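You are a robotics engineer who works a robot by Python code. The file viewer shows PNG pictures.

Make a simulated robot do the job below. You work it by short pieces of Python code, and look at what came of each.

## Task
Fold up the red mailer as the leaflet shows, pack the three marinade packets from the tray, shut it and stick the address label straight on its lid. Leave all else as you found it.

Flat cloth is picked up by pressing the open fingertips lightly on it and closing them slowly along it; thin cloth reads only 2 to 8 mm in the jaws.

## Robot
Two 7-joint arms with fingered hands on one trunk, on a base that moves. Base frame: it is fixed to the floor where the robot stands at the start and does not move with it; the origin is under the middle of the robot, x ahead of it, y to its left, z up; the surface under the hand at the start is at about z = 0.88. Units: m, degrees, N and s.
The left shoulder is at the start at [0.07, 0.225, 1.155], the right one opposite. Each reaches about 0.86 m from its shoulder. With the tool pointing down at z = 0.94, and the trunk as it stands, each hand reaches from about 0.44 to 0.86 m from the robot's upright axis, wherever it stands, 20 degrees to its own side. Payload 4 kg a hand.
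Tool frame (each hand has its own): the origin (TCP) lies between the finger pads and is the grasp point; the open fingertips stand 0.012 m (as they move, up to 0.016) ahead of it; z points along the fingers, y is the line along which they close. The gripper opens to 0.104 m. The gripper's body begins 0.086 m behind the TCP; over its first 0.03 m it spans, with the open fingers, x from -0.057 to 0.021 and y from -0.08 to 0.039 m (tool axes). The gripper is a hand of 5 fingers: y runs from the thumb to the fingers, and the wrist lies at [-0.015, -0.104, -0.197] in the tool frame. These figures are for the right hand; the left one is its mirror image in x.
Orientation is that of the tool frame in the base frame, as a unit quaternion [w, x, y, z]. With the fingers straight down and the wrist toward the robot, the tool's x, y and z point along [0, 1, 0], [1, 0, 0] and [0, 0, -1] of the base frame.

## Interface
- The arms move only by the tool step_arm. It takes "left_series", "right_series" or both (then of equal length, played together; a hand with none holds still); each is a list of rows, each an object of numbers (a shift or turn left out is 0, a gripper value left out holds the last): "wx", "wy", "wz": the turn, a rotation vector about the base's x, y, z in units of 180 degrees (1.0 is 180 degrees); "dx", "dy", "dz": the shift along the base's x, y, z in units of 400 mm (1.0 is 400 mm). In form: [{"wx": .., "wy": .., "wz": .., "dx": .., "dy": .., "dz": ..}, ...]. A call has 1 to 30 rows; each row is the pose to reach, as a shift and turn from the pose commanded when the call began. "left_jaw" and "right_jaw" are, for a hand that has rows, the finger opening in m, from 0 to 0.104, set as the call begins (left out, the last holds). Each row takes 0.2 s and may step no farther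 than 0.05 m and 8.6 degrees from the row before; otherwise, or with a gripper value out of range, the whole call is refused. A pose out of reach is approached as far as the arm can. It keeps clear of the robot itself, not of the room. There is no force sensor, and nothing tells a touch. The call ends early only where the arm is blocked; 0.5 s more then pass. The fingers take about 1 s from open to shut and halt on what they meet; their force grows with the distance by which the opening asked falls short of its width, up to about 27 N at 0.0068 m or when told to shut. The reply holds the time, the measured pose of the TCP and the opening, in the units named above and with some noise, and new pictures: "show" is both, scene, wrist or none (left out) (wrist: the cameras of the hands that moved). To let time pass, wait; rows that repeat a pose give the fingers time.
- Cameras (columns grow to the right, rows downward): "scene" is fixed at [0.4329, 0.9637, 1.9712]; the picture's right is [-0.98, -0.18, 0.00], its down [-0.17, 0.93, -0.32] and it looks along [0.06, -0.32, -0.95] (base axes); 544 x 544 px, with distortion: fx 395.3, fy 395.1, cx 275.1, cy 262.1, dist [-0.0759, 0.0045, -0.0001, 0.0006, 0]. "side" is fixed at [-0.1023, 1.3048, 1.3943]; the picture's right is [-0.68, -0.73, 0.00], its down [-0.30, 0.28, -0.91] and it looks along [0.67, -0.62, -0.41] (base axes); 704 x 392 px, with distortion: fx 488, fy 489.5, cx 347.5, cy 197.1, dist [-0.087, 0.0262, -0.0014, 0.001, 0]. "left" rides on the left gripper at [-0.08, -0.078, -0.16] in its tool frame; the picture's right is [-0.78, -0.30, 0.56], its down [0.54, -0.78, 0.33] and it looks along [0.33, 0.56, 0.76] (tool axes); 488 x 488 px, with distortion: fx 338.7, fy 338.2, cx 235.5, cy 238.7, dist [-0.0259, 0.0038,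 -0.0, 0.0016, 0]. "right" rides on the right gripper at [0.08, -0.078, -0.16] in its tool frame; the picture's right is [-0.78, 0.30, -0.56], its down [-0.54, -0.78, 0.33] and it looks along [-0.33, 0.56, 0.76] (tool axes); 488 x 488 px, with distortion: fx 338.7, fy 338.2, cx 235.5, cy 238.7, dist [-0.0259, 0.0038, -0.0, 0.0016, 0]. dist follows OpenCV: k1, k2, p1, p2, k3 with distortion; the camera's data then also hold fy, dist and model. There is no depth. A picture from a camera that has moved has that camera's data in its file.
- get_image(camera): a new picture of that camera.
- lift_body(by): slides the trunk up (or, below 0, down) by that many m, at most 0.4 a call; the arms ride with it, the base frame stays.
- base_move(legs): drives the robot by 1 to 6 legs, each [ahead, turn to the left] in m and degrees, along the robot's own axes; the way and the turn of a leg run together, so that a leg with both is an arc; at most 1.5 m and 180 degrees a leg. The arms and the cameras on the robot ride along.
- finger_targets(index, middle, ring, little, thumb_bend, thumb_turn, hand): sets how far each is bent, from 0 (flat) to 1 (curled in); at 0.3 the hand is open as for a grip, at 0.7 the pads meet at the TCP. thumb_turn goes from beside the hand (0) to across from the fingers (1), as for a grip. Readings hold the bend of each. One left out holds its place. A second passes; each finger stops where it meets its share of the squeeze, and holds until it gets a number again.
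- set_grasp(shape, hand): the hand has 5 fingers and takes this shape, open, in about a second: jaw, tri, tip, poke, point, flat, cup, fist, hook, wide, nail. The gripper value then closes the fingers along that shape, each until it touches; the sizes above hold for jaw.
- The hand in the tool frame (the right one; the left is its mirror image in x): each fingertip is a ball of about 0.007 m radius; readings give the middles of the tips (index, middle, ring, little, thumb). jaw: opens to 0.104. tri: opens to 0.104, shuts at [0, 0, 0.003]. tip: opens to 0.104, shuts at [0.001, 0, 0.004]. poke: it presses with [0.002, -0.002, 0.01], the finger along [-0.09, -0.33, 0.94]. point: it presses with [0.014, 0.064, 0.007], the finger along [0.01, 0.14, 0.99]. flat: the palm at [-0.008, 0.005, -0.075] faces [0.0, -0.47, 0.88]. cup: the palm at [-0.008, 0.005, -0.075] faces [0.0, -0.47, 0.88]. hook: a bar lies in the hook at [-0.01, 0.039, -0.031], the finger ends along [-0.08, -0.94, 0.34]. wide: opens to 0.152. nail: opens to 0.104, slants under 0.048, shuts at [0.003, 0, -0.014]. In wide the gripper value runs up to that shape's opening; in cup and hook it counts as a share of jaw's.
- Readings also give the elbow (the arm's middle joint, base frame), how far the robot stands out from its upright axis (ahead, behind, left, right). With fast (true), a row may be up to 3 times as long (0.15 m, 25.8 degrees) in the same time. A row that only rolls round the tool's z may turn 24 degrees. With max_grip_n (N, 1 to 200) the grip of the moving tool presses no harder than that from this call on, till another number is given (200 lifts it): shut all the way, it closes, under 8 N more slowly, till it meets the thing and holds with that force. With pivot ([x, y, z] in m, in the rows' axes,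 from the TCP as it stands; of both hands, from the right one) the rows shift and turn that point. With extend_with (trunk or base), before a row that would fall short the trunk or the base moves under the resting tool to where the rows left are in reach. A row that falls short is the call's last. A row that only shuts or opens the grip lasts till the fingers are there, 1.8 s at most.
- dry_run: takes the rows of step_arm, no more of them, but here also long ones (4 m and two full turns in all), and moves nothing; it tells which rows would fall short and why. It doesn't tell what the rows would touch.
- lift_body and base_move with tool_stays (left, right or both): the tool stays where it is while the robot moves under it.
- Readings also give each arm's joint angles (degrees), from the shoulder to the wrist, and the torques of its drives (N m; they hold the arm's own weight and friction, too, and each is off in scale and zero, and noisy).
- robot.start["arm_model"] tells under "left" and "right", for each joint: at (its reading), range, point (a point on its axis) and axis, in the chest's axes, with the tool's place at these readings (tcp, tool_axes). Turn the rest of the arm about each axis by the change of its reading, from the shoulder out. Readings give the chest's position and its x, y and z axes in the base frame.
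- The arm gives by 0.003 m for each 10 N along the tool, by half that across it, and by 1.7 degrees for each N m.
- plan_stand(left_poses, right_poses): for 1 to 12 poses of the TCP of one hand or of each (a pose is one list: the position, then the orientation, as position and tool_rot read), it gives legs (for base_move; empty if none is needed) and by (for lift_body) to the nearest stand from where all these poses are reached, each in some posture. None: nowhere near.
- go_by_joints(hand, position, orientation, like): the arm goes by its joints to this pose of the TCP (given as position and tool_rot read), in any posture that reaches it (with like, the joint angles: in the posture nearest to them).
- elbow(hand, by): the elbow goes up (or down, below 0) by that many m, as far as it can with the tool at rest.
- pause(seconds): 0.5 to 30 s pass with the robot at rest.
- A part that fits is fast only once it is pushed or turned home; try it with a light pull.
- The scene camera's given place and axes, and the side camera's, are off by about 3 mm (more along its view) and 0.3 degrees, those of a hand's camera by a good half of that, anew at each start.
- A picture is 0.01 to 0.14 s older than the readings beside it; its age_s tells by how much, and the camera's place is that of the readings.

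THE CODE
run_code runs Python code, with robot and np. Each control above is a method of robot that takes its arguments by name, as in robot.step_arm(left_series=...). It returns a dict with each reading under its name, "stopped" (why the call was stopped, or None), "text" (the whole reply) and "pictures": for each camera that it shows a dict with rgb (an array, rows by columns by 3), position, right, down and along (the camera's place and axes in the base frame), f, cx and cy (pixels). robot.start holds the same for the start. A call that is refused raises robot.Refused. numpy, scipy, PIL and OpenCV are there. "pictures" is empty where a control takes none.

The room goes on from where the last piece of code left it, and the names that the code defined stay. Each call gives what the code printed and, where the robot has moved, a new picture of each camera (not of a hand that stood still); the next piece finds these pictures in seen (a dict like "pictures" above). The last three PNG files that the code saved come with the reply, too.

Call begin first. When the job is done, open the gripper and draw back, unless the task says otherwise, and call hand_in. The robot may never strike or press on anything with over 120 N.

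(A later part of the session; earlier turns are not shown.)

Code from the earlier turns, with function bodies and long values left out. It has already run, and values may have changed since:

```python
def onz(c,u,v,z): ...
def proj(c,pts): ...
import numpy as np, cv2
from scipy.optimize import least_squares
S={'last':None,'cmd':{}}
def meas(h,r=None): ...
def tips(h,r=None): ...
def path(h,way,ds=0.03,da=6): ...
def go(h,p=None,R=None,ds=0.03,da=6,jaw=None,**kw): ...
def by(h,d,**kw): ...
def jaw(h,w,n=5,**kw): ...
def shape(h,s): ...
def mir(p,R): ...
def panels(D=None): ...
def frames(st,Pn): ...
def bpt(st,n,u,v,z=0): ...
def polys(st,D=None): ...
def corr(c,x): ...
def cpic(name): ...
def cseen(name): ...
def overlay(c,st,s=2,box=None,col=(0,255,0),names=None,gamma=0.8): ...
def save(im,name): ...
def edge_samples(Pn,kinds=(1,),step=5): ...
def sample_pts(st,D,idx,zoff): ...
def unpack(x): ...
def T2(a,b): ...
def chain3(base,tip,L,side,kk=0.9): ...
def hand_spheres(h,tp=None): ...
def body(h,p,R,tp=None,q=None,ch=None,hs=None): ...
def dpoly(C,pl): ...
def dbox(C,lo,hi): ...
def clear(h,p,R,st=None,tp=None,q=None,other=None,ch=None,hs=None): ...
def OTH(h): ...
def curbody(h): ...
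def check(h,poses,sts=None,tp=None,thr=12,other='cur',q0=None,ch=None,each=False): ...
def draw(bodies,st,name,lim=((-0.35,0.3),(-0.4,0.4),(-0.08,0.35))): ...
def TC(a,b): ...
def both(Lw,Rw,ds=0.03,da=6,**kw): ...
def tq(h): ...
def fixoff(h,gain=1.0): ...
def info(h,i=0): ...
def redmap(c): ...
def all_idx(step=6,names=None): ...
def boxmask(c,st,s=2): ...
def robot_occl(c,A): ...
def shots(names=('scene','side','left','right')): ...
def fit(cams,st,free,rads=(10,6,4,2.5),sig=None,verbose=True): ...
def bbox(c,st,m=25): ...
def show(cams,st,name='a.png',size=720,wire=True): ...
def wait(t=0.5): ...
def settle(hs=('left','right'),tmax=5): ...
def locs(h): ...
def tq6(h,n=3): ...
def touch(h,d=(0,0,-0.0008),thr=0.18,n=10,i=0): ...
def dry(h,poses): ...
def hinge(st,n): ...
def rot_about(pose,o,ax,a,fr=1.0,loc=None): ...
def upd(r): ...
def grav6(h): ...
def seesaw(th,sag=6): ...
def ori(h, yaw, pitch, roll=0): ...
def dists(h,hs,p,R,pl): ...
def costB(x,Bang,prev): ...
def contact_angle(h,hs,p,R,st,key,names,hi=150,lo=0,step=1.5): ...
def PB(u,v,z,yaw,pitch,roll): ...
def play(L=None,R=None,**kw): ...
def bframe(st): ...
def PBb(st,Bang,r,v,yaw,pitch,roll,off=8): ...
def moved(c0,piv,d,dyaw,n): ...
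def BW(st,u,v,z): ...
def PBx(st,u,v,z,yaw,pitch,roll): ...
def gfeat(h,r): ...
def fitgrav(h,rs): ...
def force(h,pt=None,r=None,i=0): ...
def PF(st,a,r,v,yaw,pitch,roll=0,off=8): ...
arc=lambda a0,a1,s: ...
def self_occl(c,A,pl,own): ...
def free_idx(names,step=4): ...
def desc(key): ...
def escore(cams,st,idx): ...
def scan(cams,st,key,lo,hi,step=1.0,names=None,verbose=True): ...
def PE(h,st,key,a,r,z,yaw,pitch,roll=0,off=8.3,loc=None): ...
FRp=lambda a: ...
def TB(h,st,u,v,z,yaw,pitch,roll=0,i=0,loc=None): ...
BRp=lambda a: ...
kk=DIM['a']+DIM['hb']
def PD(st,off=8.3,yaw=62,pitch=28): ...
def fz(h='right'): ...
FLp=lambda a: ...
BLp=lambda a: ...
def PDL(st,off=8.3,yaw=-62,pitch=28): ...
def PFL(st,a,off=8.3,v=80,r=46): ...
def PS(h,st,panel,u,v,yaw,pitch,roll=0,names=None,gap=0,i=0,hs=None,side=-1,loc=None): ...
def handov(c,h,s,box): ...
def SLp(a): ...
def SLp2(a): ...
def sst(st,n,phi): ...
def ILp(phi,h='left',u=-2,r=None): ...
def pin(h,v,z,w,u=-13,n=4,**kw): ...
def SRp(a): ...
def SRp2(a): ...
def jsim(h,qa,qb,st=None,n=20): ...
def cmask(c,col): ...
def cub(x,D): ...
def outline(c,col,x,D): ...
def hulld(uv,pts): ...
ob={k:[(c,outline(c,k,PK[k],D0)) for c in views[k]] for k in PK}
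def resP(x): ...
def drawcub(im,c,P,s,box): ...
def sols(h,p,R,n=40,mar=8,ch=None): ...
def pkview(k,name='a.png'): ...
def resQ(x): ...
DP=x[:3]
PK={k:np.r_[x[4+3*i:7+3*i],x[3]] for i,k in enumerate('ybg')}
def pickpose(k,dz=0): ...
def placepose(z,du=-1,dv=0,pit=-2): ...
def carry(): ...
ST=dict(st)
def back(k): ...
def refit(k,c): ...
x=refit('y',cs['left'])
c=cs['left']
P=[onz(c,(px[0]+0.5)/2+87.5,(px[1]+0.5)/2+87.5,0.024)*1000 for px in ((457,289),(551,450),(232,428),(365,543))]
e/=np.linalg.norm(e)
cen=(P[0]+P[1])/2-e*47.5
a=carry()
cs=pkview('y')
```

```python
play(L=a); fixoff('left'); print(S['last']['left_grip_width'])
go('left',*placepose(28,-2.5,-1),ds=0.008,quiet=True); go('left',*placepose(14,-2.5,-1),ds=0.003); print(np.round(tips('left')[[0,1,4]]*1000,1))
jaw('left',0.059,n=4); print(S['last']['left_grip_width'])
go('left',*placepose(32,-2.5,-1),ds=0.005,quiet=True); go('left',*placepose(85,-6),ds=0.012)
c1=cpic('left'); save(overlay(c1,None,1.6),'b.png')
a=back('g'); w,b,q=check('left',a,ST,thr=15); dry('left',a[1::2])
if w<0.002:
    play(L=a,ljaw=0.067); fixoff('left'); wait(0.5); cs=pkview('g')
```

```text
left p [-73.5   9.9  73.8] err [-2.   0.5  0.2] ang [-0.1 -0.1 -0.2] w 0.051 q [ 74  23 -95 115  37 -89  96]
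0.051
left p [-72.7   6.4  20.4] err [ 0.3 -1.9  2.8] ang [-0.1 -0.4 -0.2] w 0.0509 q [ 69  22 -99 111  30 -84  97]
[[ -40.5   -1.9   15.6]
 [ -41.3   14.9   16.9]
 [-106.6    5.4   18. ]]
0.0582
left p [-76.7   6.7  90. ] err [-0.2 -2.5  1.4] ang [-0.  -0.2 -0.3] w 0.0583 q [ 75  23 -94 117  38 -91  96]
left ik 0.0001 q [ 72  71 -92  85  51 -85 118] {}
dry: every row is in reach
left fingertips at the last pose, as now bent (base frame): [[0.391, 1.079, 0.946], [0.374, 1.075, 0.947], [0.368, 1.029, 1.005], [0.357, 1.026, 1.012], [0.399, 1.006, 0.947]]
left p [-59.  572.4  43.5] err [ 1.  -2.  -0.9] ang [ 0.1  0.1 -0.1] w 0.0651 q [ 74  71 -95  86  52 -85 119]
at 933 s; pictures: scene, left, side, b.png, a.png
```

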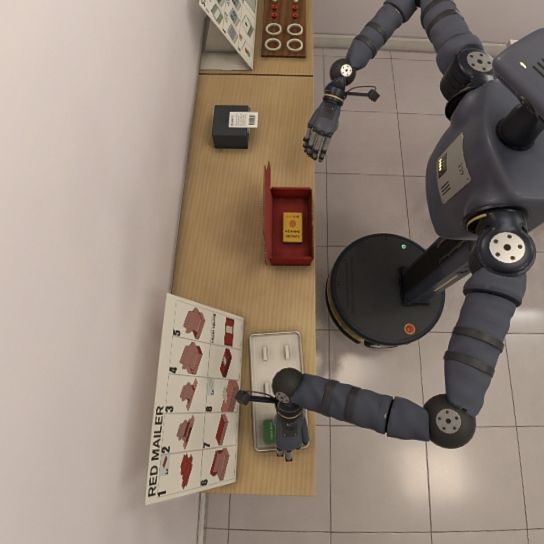

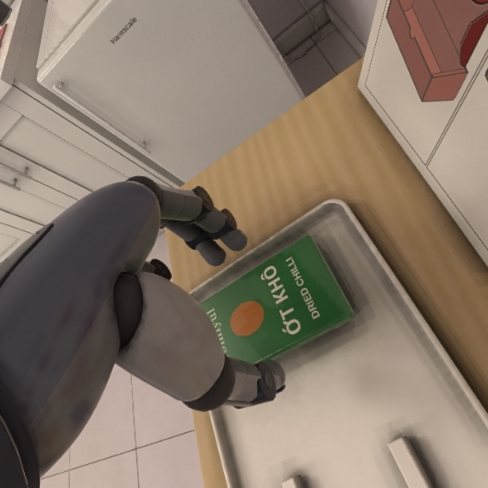

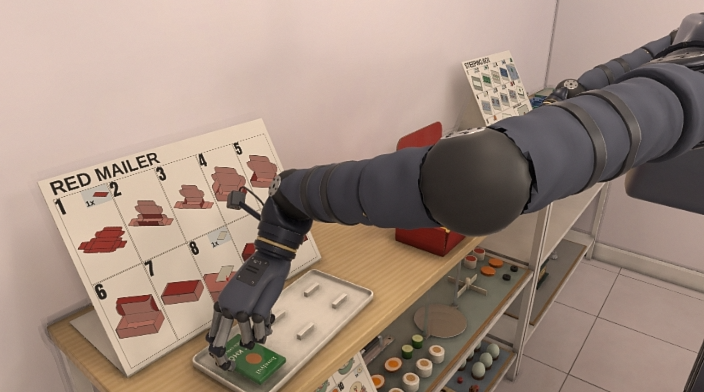

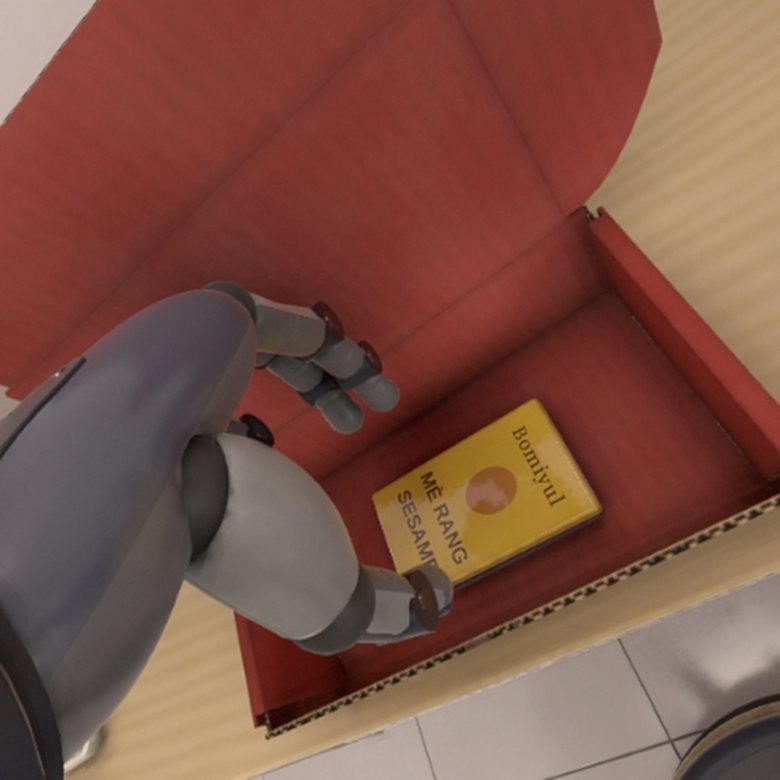

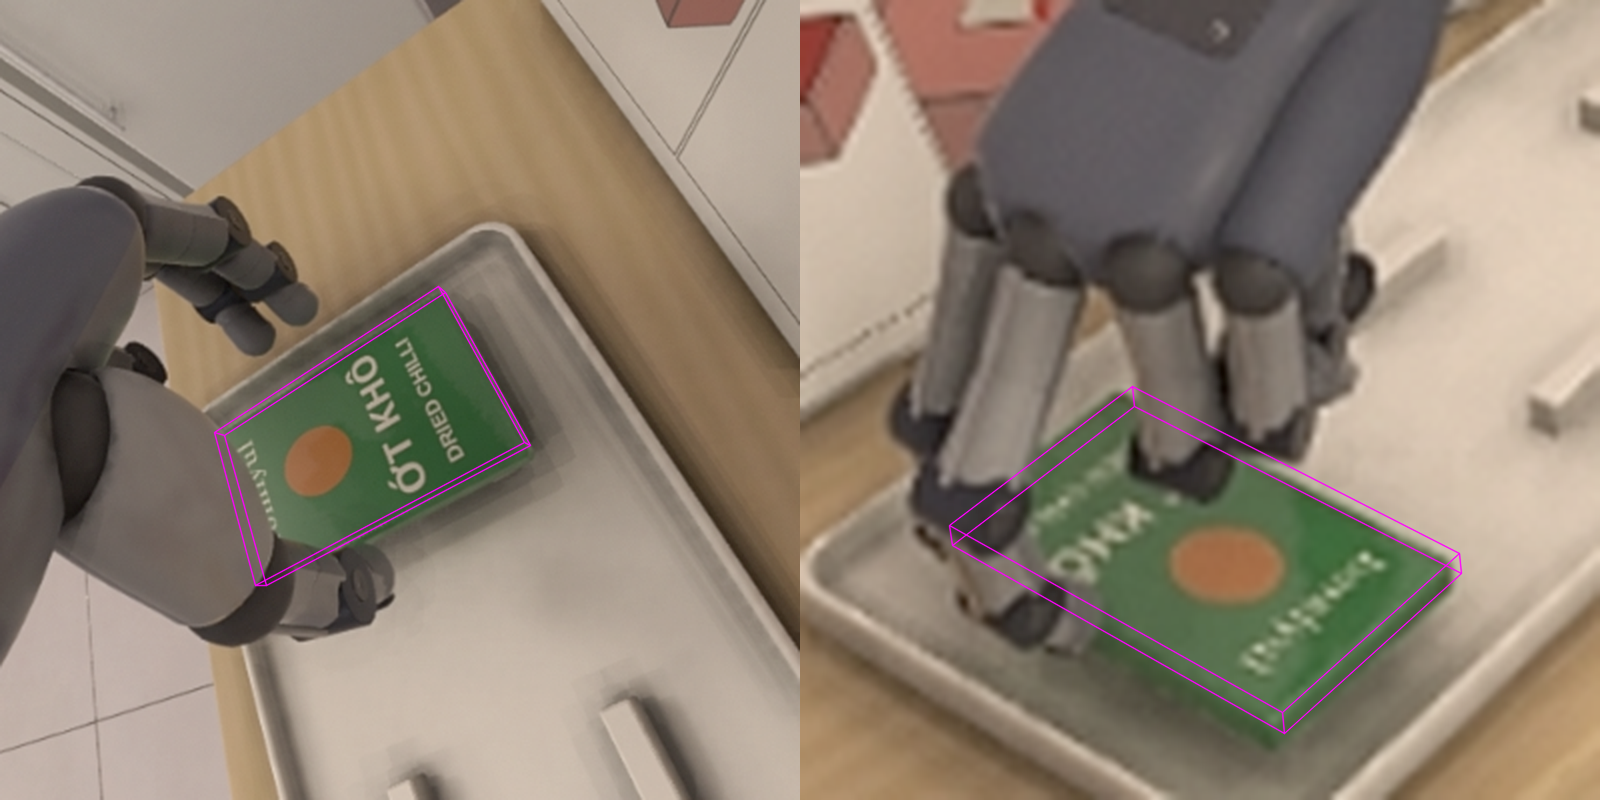

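```python
PK['g'][:3]=[-59.5,572.8,5.1]
go('left',*pickpose('g',8),ds=0.006,quiet=True); fixoff('left'); go('left',*pickpose('g'),ds=0.004); print(np.round(tips('left')[[0,1,4]]*1000,1))
jaw('left',0.0,n=8,max_grip_n=7); print(S['last']['left_grip_width'])
by('left',(0,0,0.012),ds=0.004); print(S['last']['left_grip_width'],locs('left'))
a=carry(); w,b,q=check('left',a,ST,thr=15); dry('left',a[1::2])
if 0.047<S['last']['left_grip_width']<0.056 and w<0.002:
    play(L=a); fixoff('left'); print(S['last']['left_grip_width'])
    go('left',*placepose(32,-2.5,-1),ds=0.008); fixoff('left')
    for z in (28,26,24,22):
        go('left',*placepose(z,-2.5,-1),ds=0.003,quiet=True); e=(meas('left')[0]-S['cmd']['left'][0])*1000; print(z,np.round(e,1),np.round(tq('left'),2))
        if e[2]>1.8: break
    cs=shots(); show(cs,ST,wire=False)
```

```text
left p [-59.8 572.6  23.5] err [-0.3 -0.2 -0.9] ang [ 0.1  0.1 -0.1] w 0.0651 q [ 71  70 -96  84  51 -83 120]
[[-55.1 613.8  20.1]
 [-72.5 611.7  20. ]
 [-56.4 531.7  20.6]]
0.0516
left p [-58.4 572.1  36.3] err [ 1.1 -0.7 -0.1] ang [ 0.1  0.1 -0.1] w 0.0515 q [ 72  70 -95  85  51 -84 119]
0.0515 [[-8.8, 32.0, 4.1], [9.1, 33.3, 3.1], [24.7, -5.2, -64.6], [37.1, -6.2, -70.8], [-0.2, -35.0, 3.0]]
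left ik 0.0 q [ 75  23 -96 115  38 -88  96] {'LID': (9.8, 'm2', 38)}
dry: every row is in reach
left fingertips at the last pose, as now bent (base frame): [[0.487, 0.477, 0.959], [0.485, 0.495, 0.96], [0.447, 0.505, 1.029], [0.444, 0.516, 1.035], [0.42, 0.475, 0.962]]
left p [-71.2  10.6  72.4] err [ 0.3  1.2 -1.2] ang [0.1 0.  0.1] w 0.051 q [ 74  23 -95 115  37 -89  96]
0.051
left p [-73.7   6.1  37.6] err [-0.6 -2.2  2. ] ang [ 0.2 -0.1  0.1] w 0.051 q [ 71  22 -98 112  32 -86  97]
28 [-1.   0.8 -0.4] [17.45  1.65  3.31  2.06 -0.91 -0.11 -0.06]
26 [-0.2  0.2  1.2] [16.46  1.94  2.61  1.72 -0.62 -0.26 -0.09]
24 [-0.2  0.9  1.4] [15.73  1.08  2.28  1.12 -0.21 -0.08 -0.14]
22 [-0.2  0.   2.8] [14.74  1.63  1.8   0.56 -0.12 -0.08 -0.24]
at 950 s; pictures: scene, left, side, a.png
```

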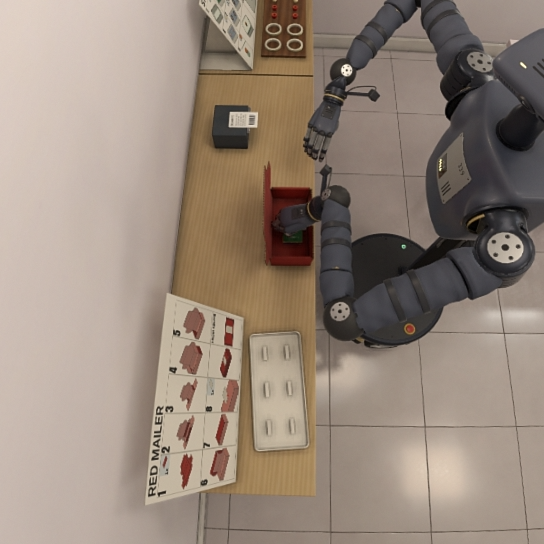

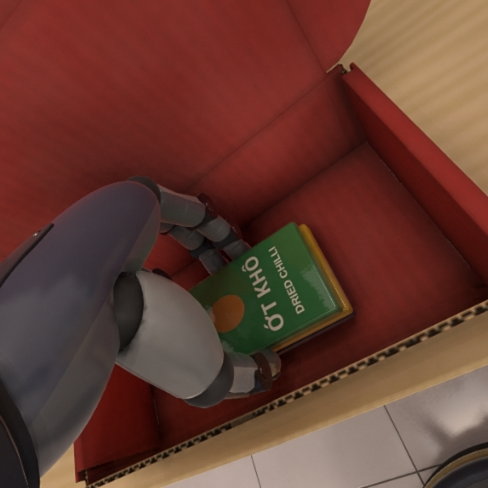

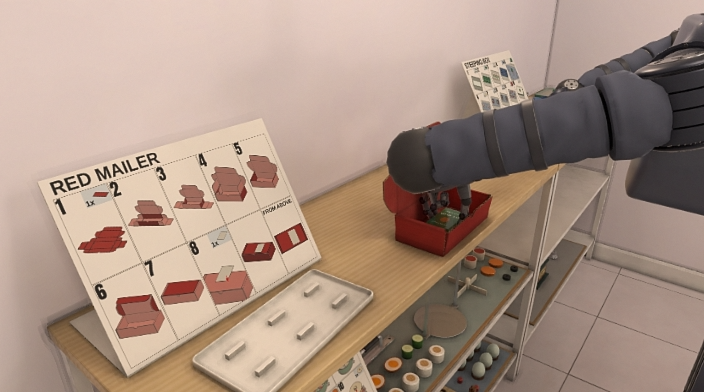

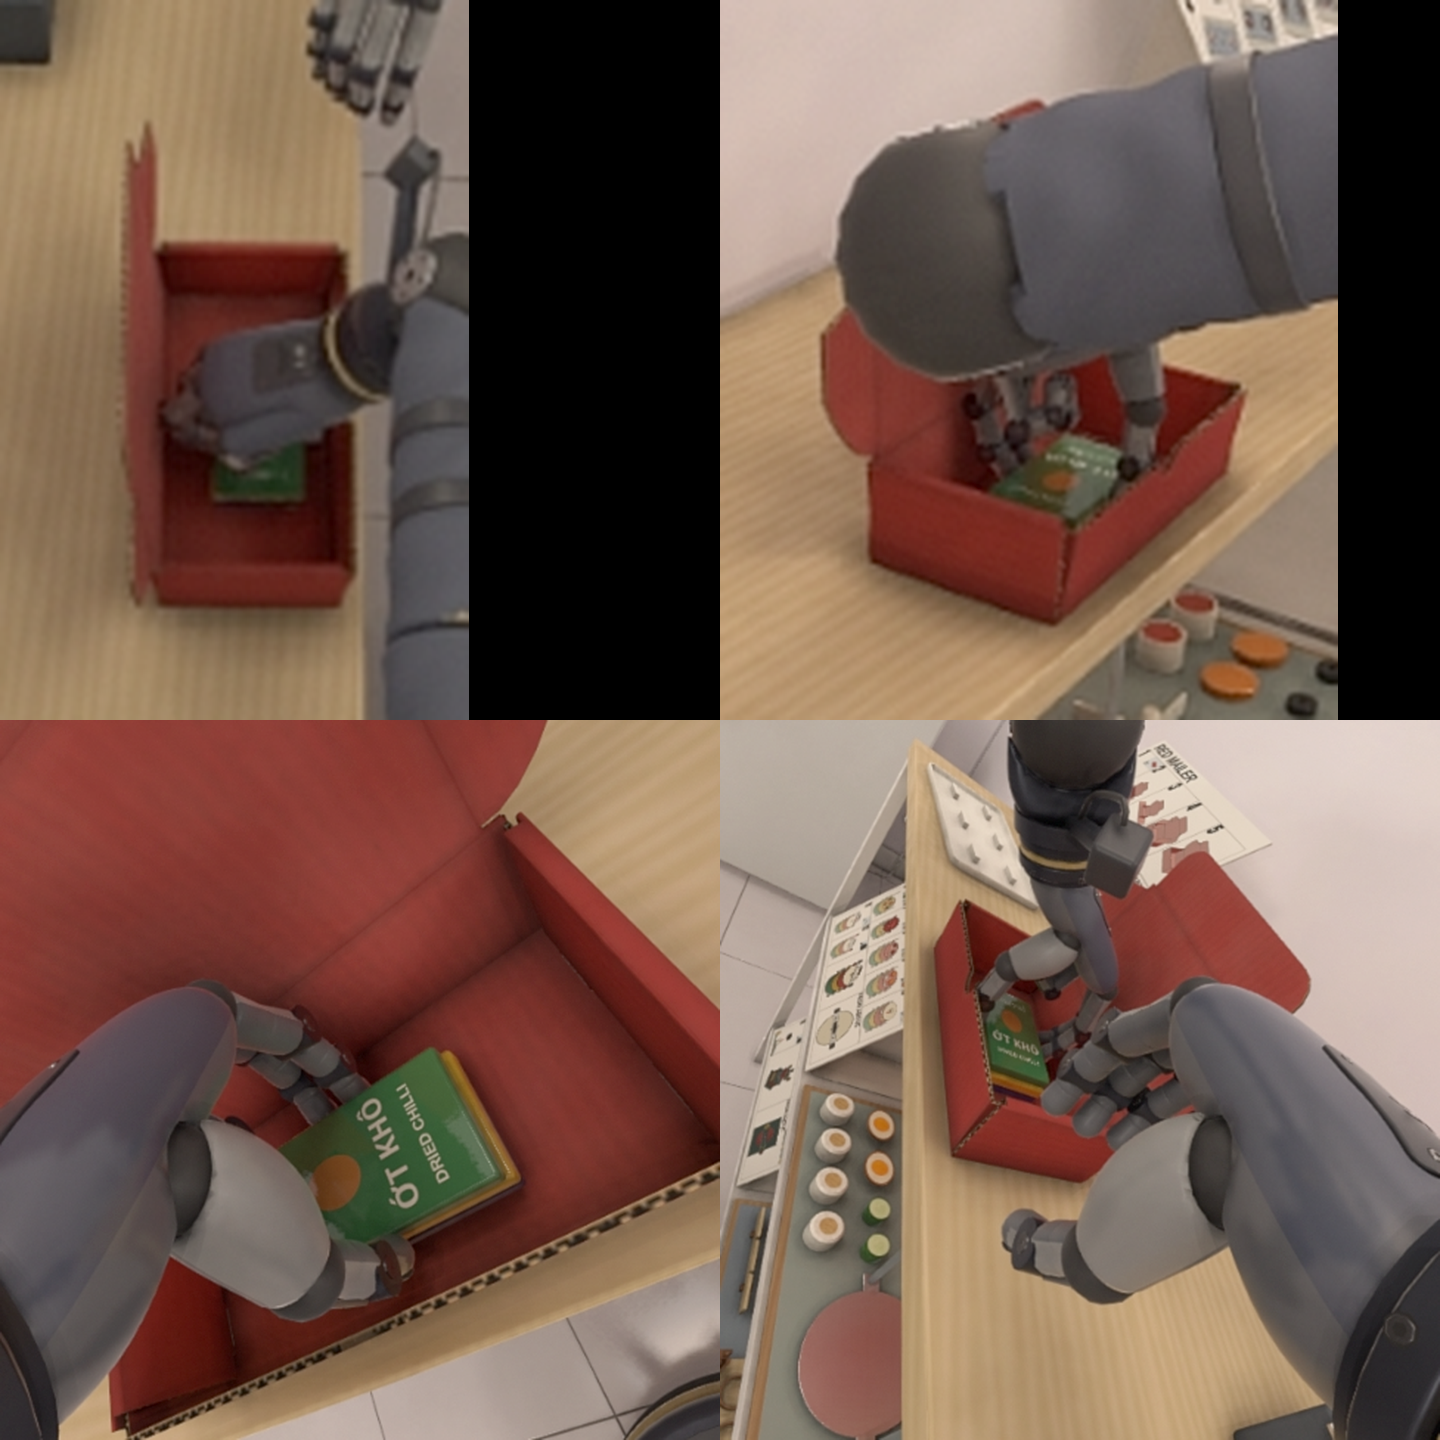

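```python
go('left',*placepose(25,-2.5,-1),ds=0.003,quiet=True)
jaw('left',0.066,n=4); print(S['last']['left_grip_width'])
go('left',*placepose(13,-1.5,-1,0),ds=0.003); go('left',*placepose(3.5,-1.5,-1,0),ds=0.003); print(np.round(tips('left')[[0,1,4]]*1000,1))
shape('right','point'); settle(('right',))
cs=shots(); st=fit(cs,ST,['u','v','yaw','B','LID','DR'],rads=(6,4,2.5)); st=scan(cs,st,'F',75,100,names=['F']); show(cs,st)
```

```text
0.0663
left p [-71.8   8.7  18.6] err [0.4 0.4 2. ] ang [-0.  -0.3  0.2] w 0.0668 q [  69   22 -101  111   27  -85   99]
left p [-72.4   8.1  15.4] err [-0.2 -0.2  8.3] ang [-0.4 -0.5  0.2] w 0.066 q [  68   22 -101  111   27  -84   99]
[[ -32.3   -0.2   12.4]
 [ -33.7   18.8   12. ]
 [-111.2    7.5   12. ]]
fit [(133, 1.09), (177, 1.32), (44, 0.31), (156, 1.33)] u=-68.8(0.2) v=8.4(0.5) yaw=0.8(0.1) B=82.0(1.1) LID=3.6(1.8) DR=8.5(6.9)
scan F 85.0 peak 12.5 med 0.4 [(84.0, 2.4), (82.0, 3.0), (86.0, 3.1), (86.0, 7.8)]
at 958 s; pictures: scene, right, left, side, a.png
```

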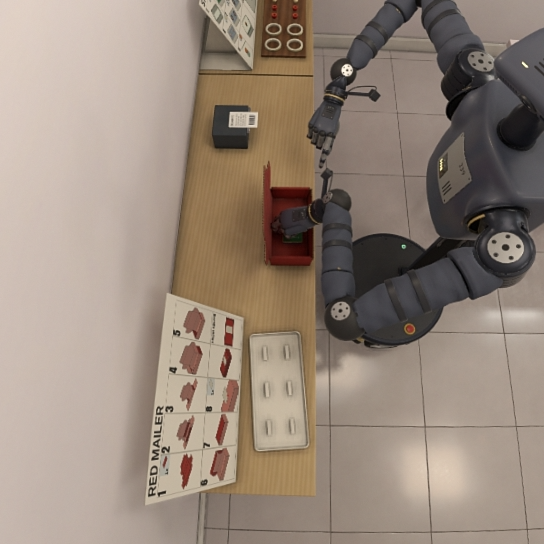

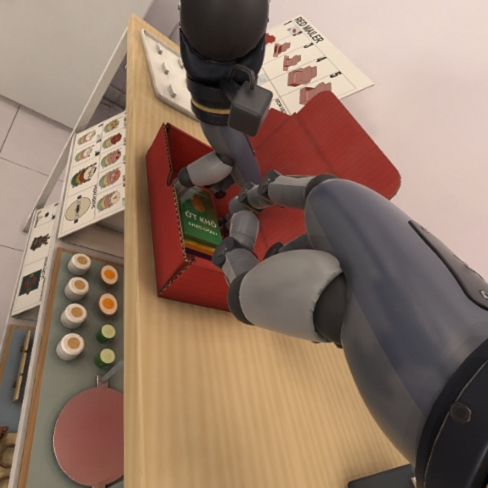

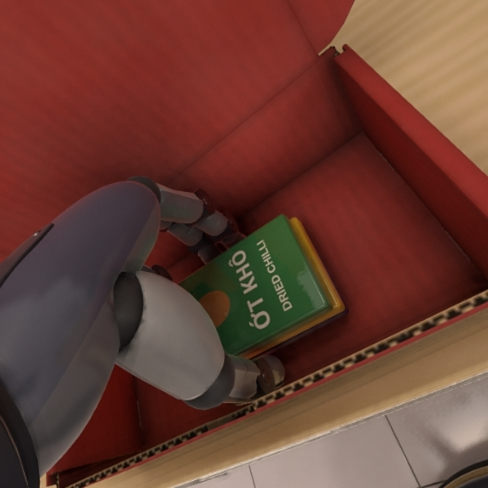

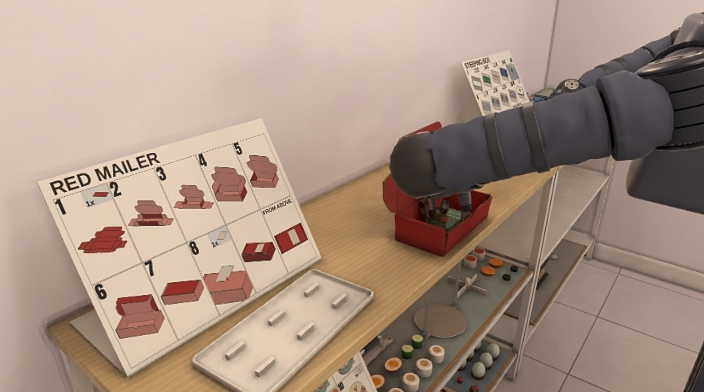

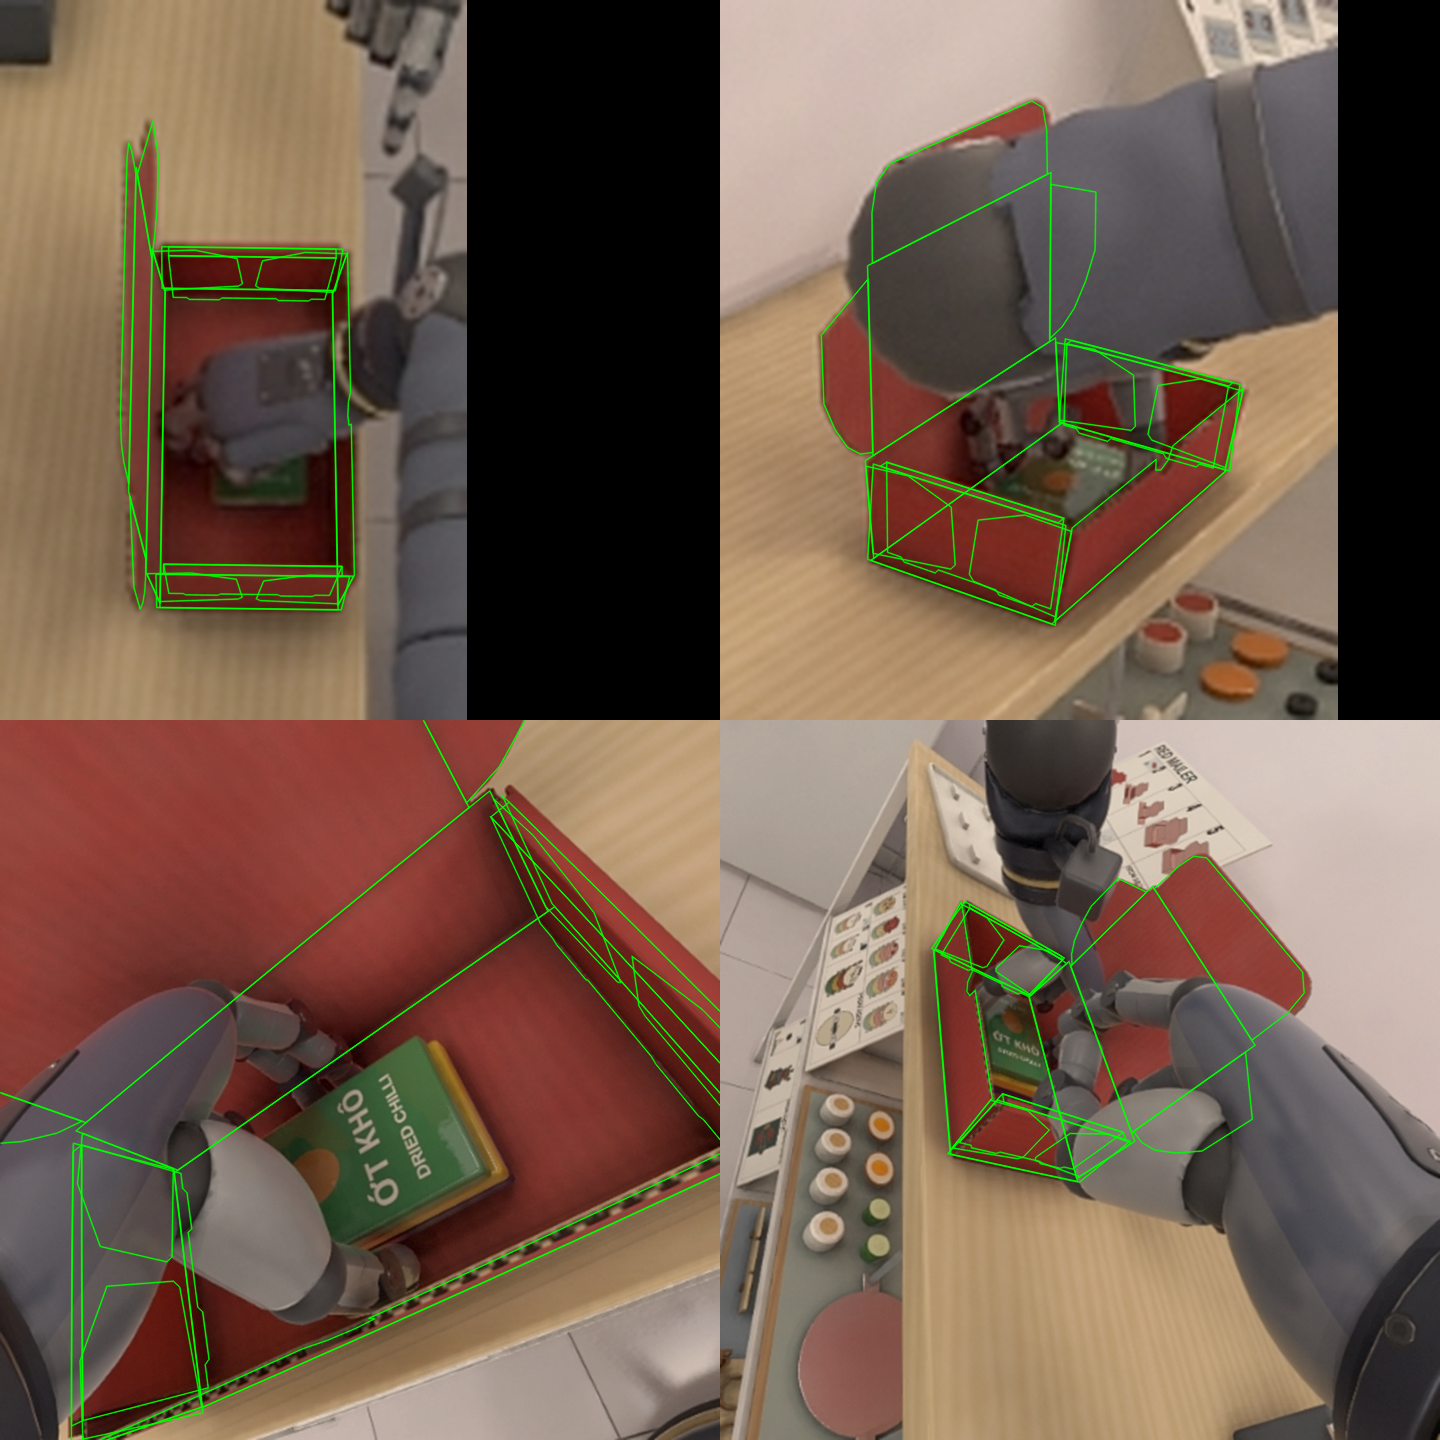

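```python
ST=dict(st,u=-69.5,v=8.4,yaw=0.7)
print({k:v for k,v in S['last'].items() if 'out' in k or 'stand' in k})
def DP_(h,st,a,yaw,pitch,r=34,k=42,gap=0):
    s=1 if h=='left' else -1; n='DL' if s>0 else 'DR'
    return PS(h,dict(st,**{n:a}),n,kk+k,s*(103+r),-s*yaw,pitch,names=[n],gap=gap)
def lst(a): # lid gives a little while the flap is pushed
    f=np.interp(a,[10,25,60,95,120],[0,1,0.8,0.2,0]); return dict(ST,B=ST['B']+5*f,LID=ST['LID']+5*f)
DRp=lambda a:DP_('right',lst(a),a,np.interp(a,[0,120],[90,68]),18)
aa=list(range(-15,122,5)); pp=[DRp(a) for a in aa]
ap=path('right',[(np.array([-0.10,-0.25,0.11]),ori('right',80,18)),(pp[0][0]+[0,-0.04,0.005],pp[0][1]),pp[0]],0.015,4)
w,b,q=check('right',ap,ST,thr=25); check('right',pp,[dict(lst(a),DR=max(a,8)) for a in aa],q0=q,thr=25); dry('right',ap[::2]+pp[::2])
```

```text
{'stands out': [0.537, 0.27, 0.395, 0.62]}
right ik 0.0002 q [  83   42 -109   66  -23   59   82] {'DR': (16.3, 'iT', 18)}
right ik 0.0002 q [  93   56 -122  105  -32   17  106] {'DR': (-0.3, 'iT', 5)}
dry: every row is in reach
right fingertips at the last pose, as now bent (base frame): [[0.509, 0.393, 0.985], [0.515, 0.306, 1.017], [0.529, 0.298, 1.021], [0.54, 0.294, 1.026], [0.497, 0.356, 1.001]]
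at 958 s; pictures: scene, side
```

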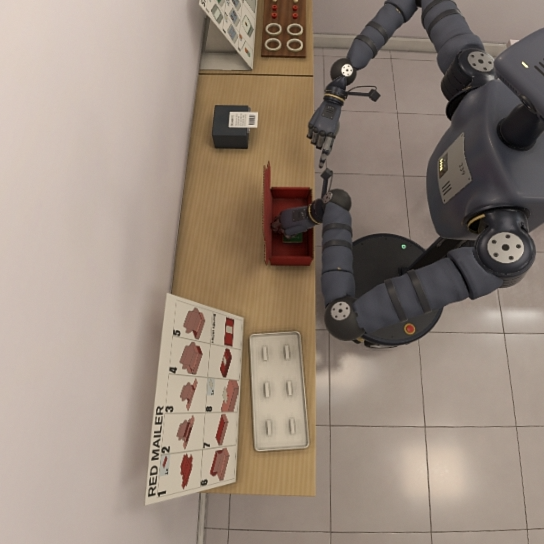

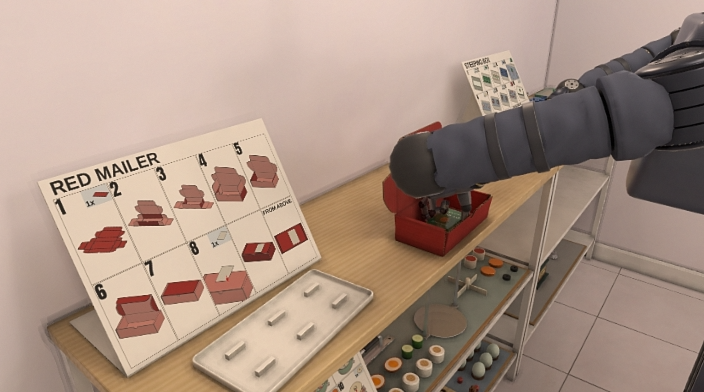

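```python
play(R=ap); fixoff('right')
i60=aa.index(60); play(R=path('right',pp[1:i60+1],0.006,3)); info('right')
cs=shots(); st=fit(cs,dict(lst(60),DR=55),['u','v','yaw','B','LID','DR'],rads=(10,6,4,2.5)); show(cs,st)
```

```text
right p [  32.4 -180.7   83. ] err [-2.4  2.3  2.1] ang [-0.  -0.  -0.1] w 0.0961 q [  84   43 -108   67  -23   58   83]
right p [ -30.7 -181.4   80.7] err [ 1.7 -2.3 -0.6] ang [ 0.2 -0.  -0.1] w 0.0961 q [  87   57 -113   94  -28   37   93]
right tip [ -34.  -120.4  100.4] loc [14.3 62.6 -0.2] err [ 1.7 -2.3 -0.6] tq [13.74 -2.05  5.96  3.02  0.37  0.25  0.23]
fit [(150, 0.94), (171, 1.54), (45, 0.82), (116, 0.92)] u=-68.9(0.2) v=7.8(0.4) yaw=0.9(0.1) B=81.9(0.7) LID=12.3(1.2) DR=65.0(1.7)
at 967 s; pictures: scene, right, side, a.png
```

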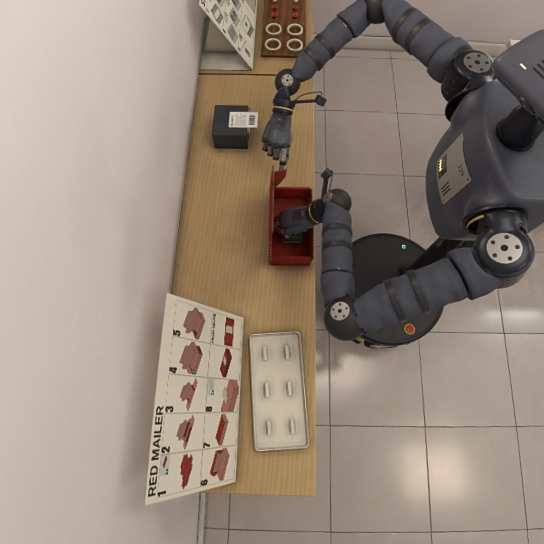

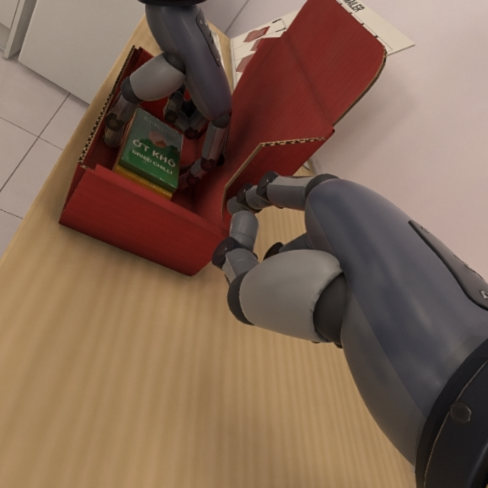

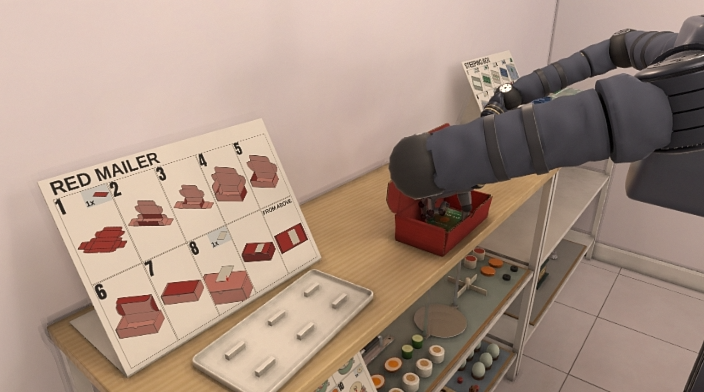

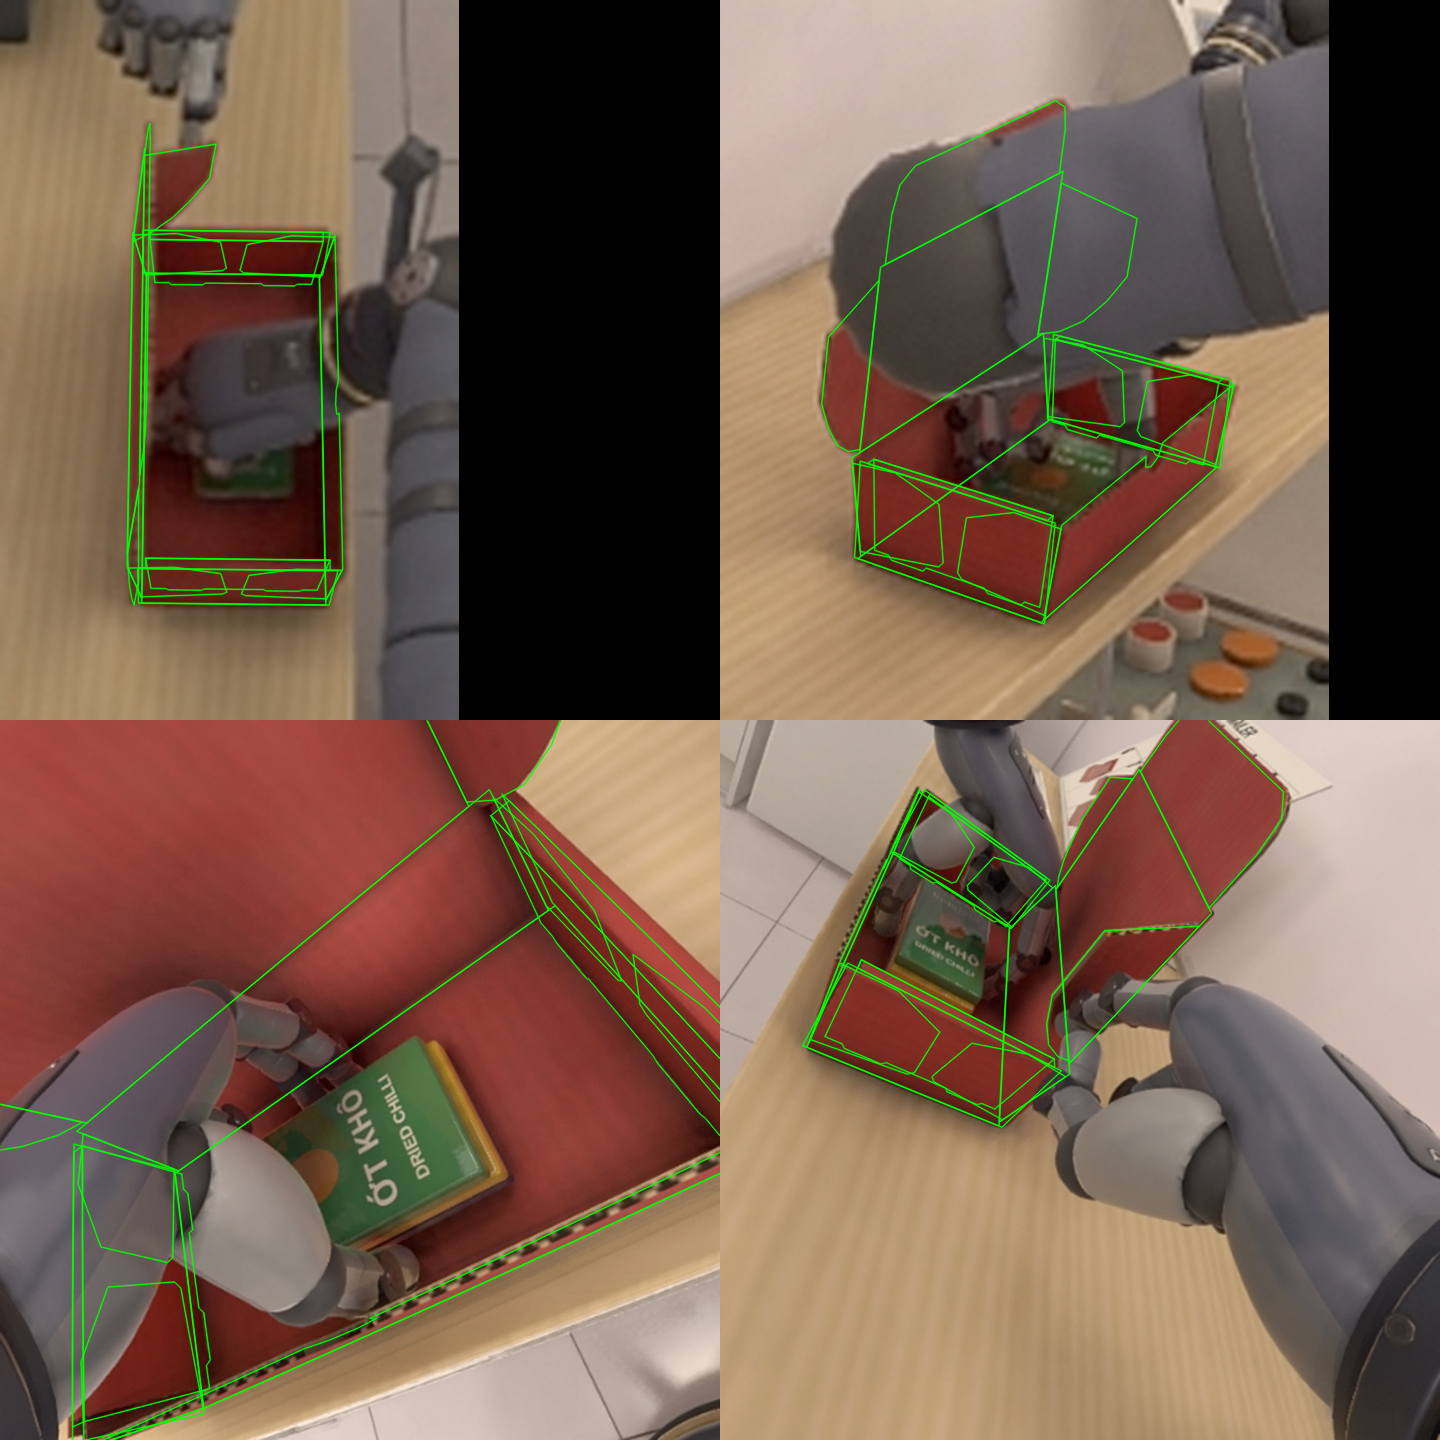

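```python
play(R=path('right',pp[i60+1:aa.index(115)+1],0.005,3)); info('right'); wait(5)
cs1=shots(); st1=fit(cs1,dict(lst(115),DR=115),['B','LID'],rads=(8,6,4,2.5)); st1=scan(cs1,st1,'DR',90,140); wait(5)
play(R=path('right',pp[aa.index(65):aa.index(115)][::-1],0.006,3),quiet=True)
by('right',(-0.03,-0.04,0.02),ds=0.012)
cs=shots(); st=fit(cs,dict(st1,DR=90),['u','v','yaw','B','LID'],rads=(8,6,4,2.5)); st=scan(cs,st,'DR',60,120); show(cs,st)
```

```text
right p [ -40.8 -148.3   82.7] err [ 1.6 -0.7 -2.1] ang [ 0.3 -0.1  0.1] w 0.0961 q [  92   57 -120  104  -33   19  106]
right tip [-33.1 -88.2 101.8] loc [13.6 62.   0.4] err [ 1.6 -0.7 -2.1] tq [13.34 -3.38  6.89  3.36  0.11 -0.5   0.22]
fit [(123, 0.94), (178, 1.24), (39, 0.22), (136, 1.53)] B=80.4(1.2) LID=6.1(2.0)
scan DR 114.0 peak 4.5 med 0.8 [(115.0, 1.4), (90.0, 0.0), (118.0, 1.1), (113.0, 3.0)]
right p [ -61.6 -218.1   99.1] err [ 2.7 -1.3 -2.5] ang [ 0.2 -0.1 -0.2] w 0.0962 q [  92   66 -117  100  -29   38   92]
fit [(134, 0.99), (177, 1.22), (43, 0.15), (157, 1.22)] u=-69.3(0.1) v=8.4(0.4) yaw=0.8(0.1) B=81.1(1.1) LID=4.6(1.7)
scan DR 91.0 peak 6.5 med 0.9 [(89.0, 2.0), (60.0, 0.0), (91.0, 0.9), (91.0, 4.1)]
at 984 s; pictures: scene, right, side, a.png
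```

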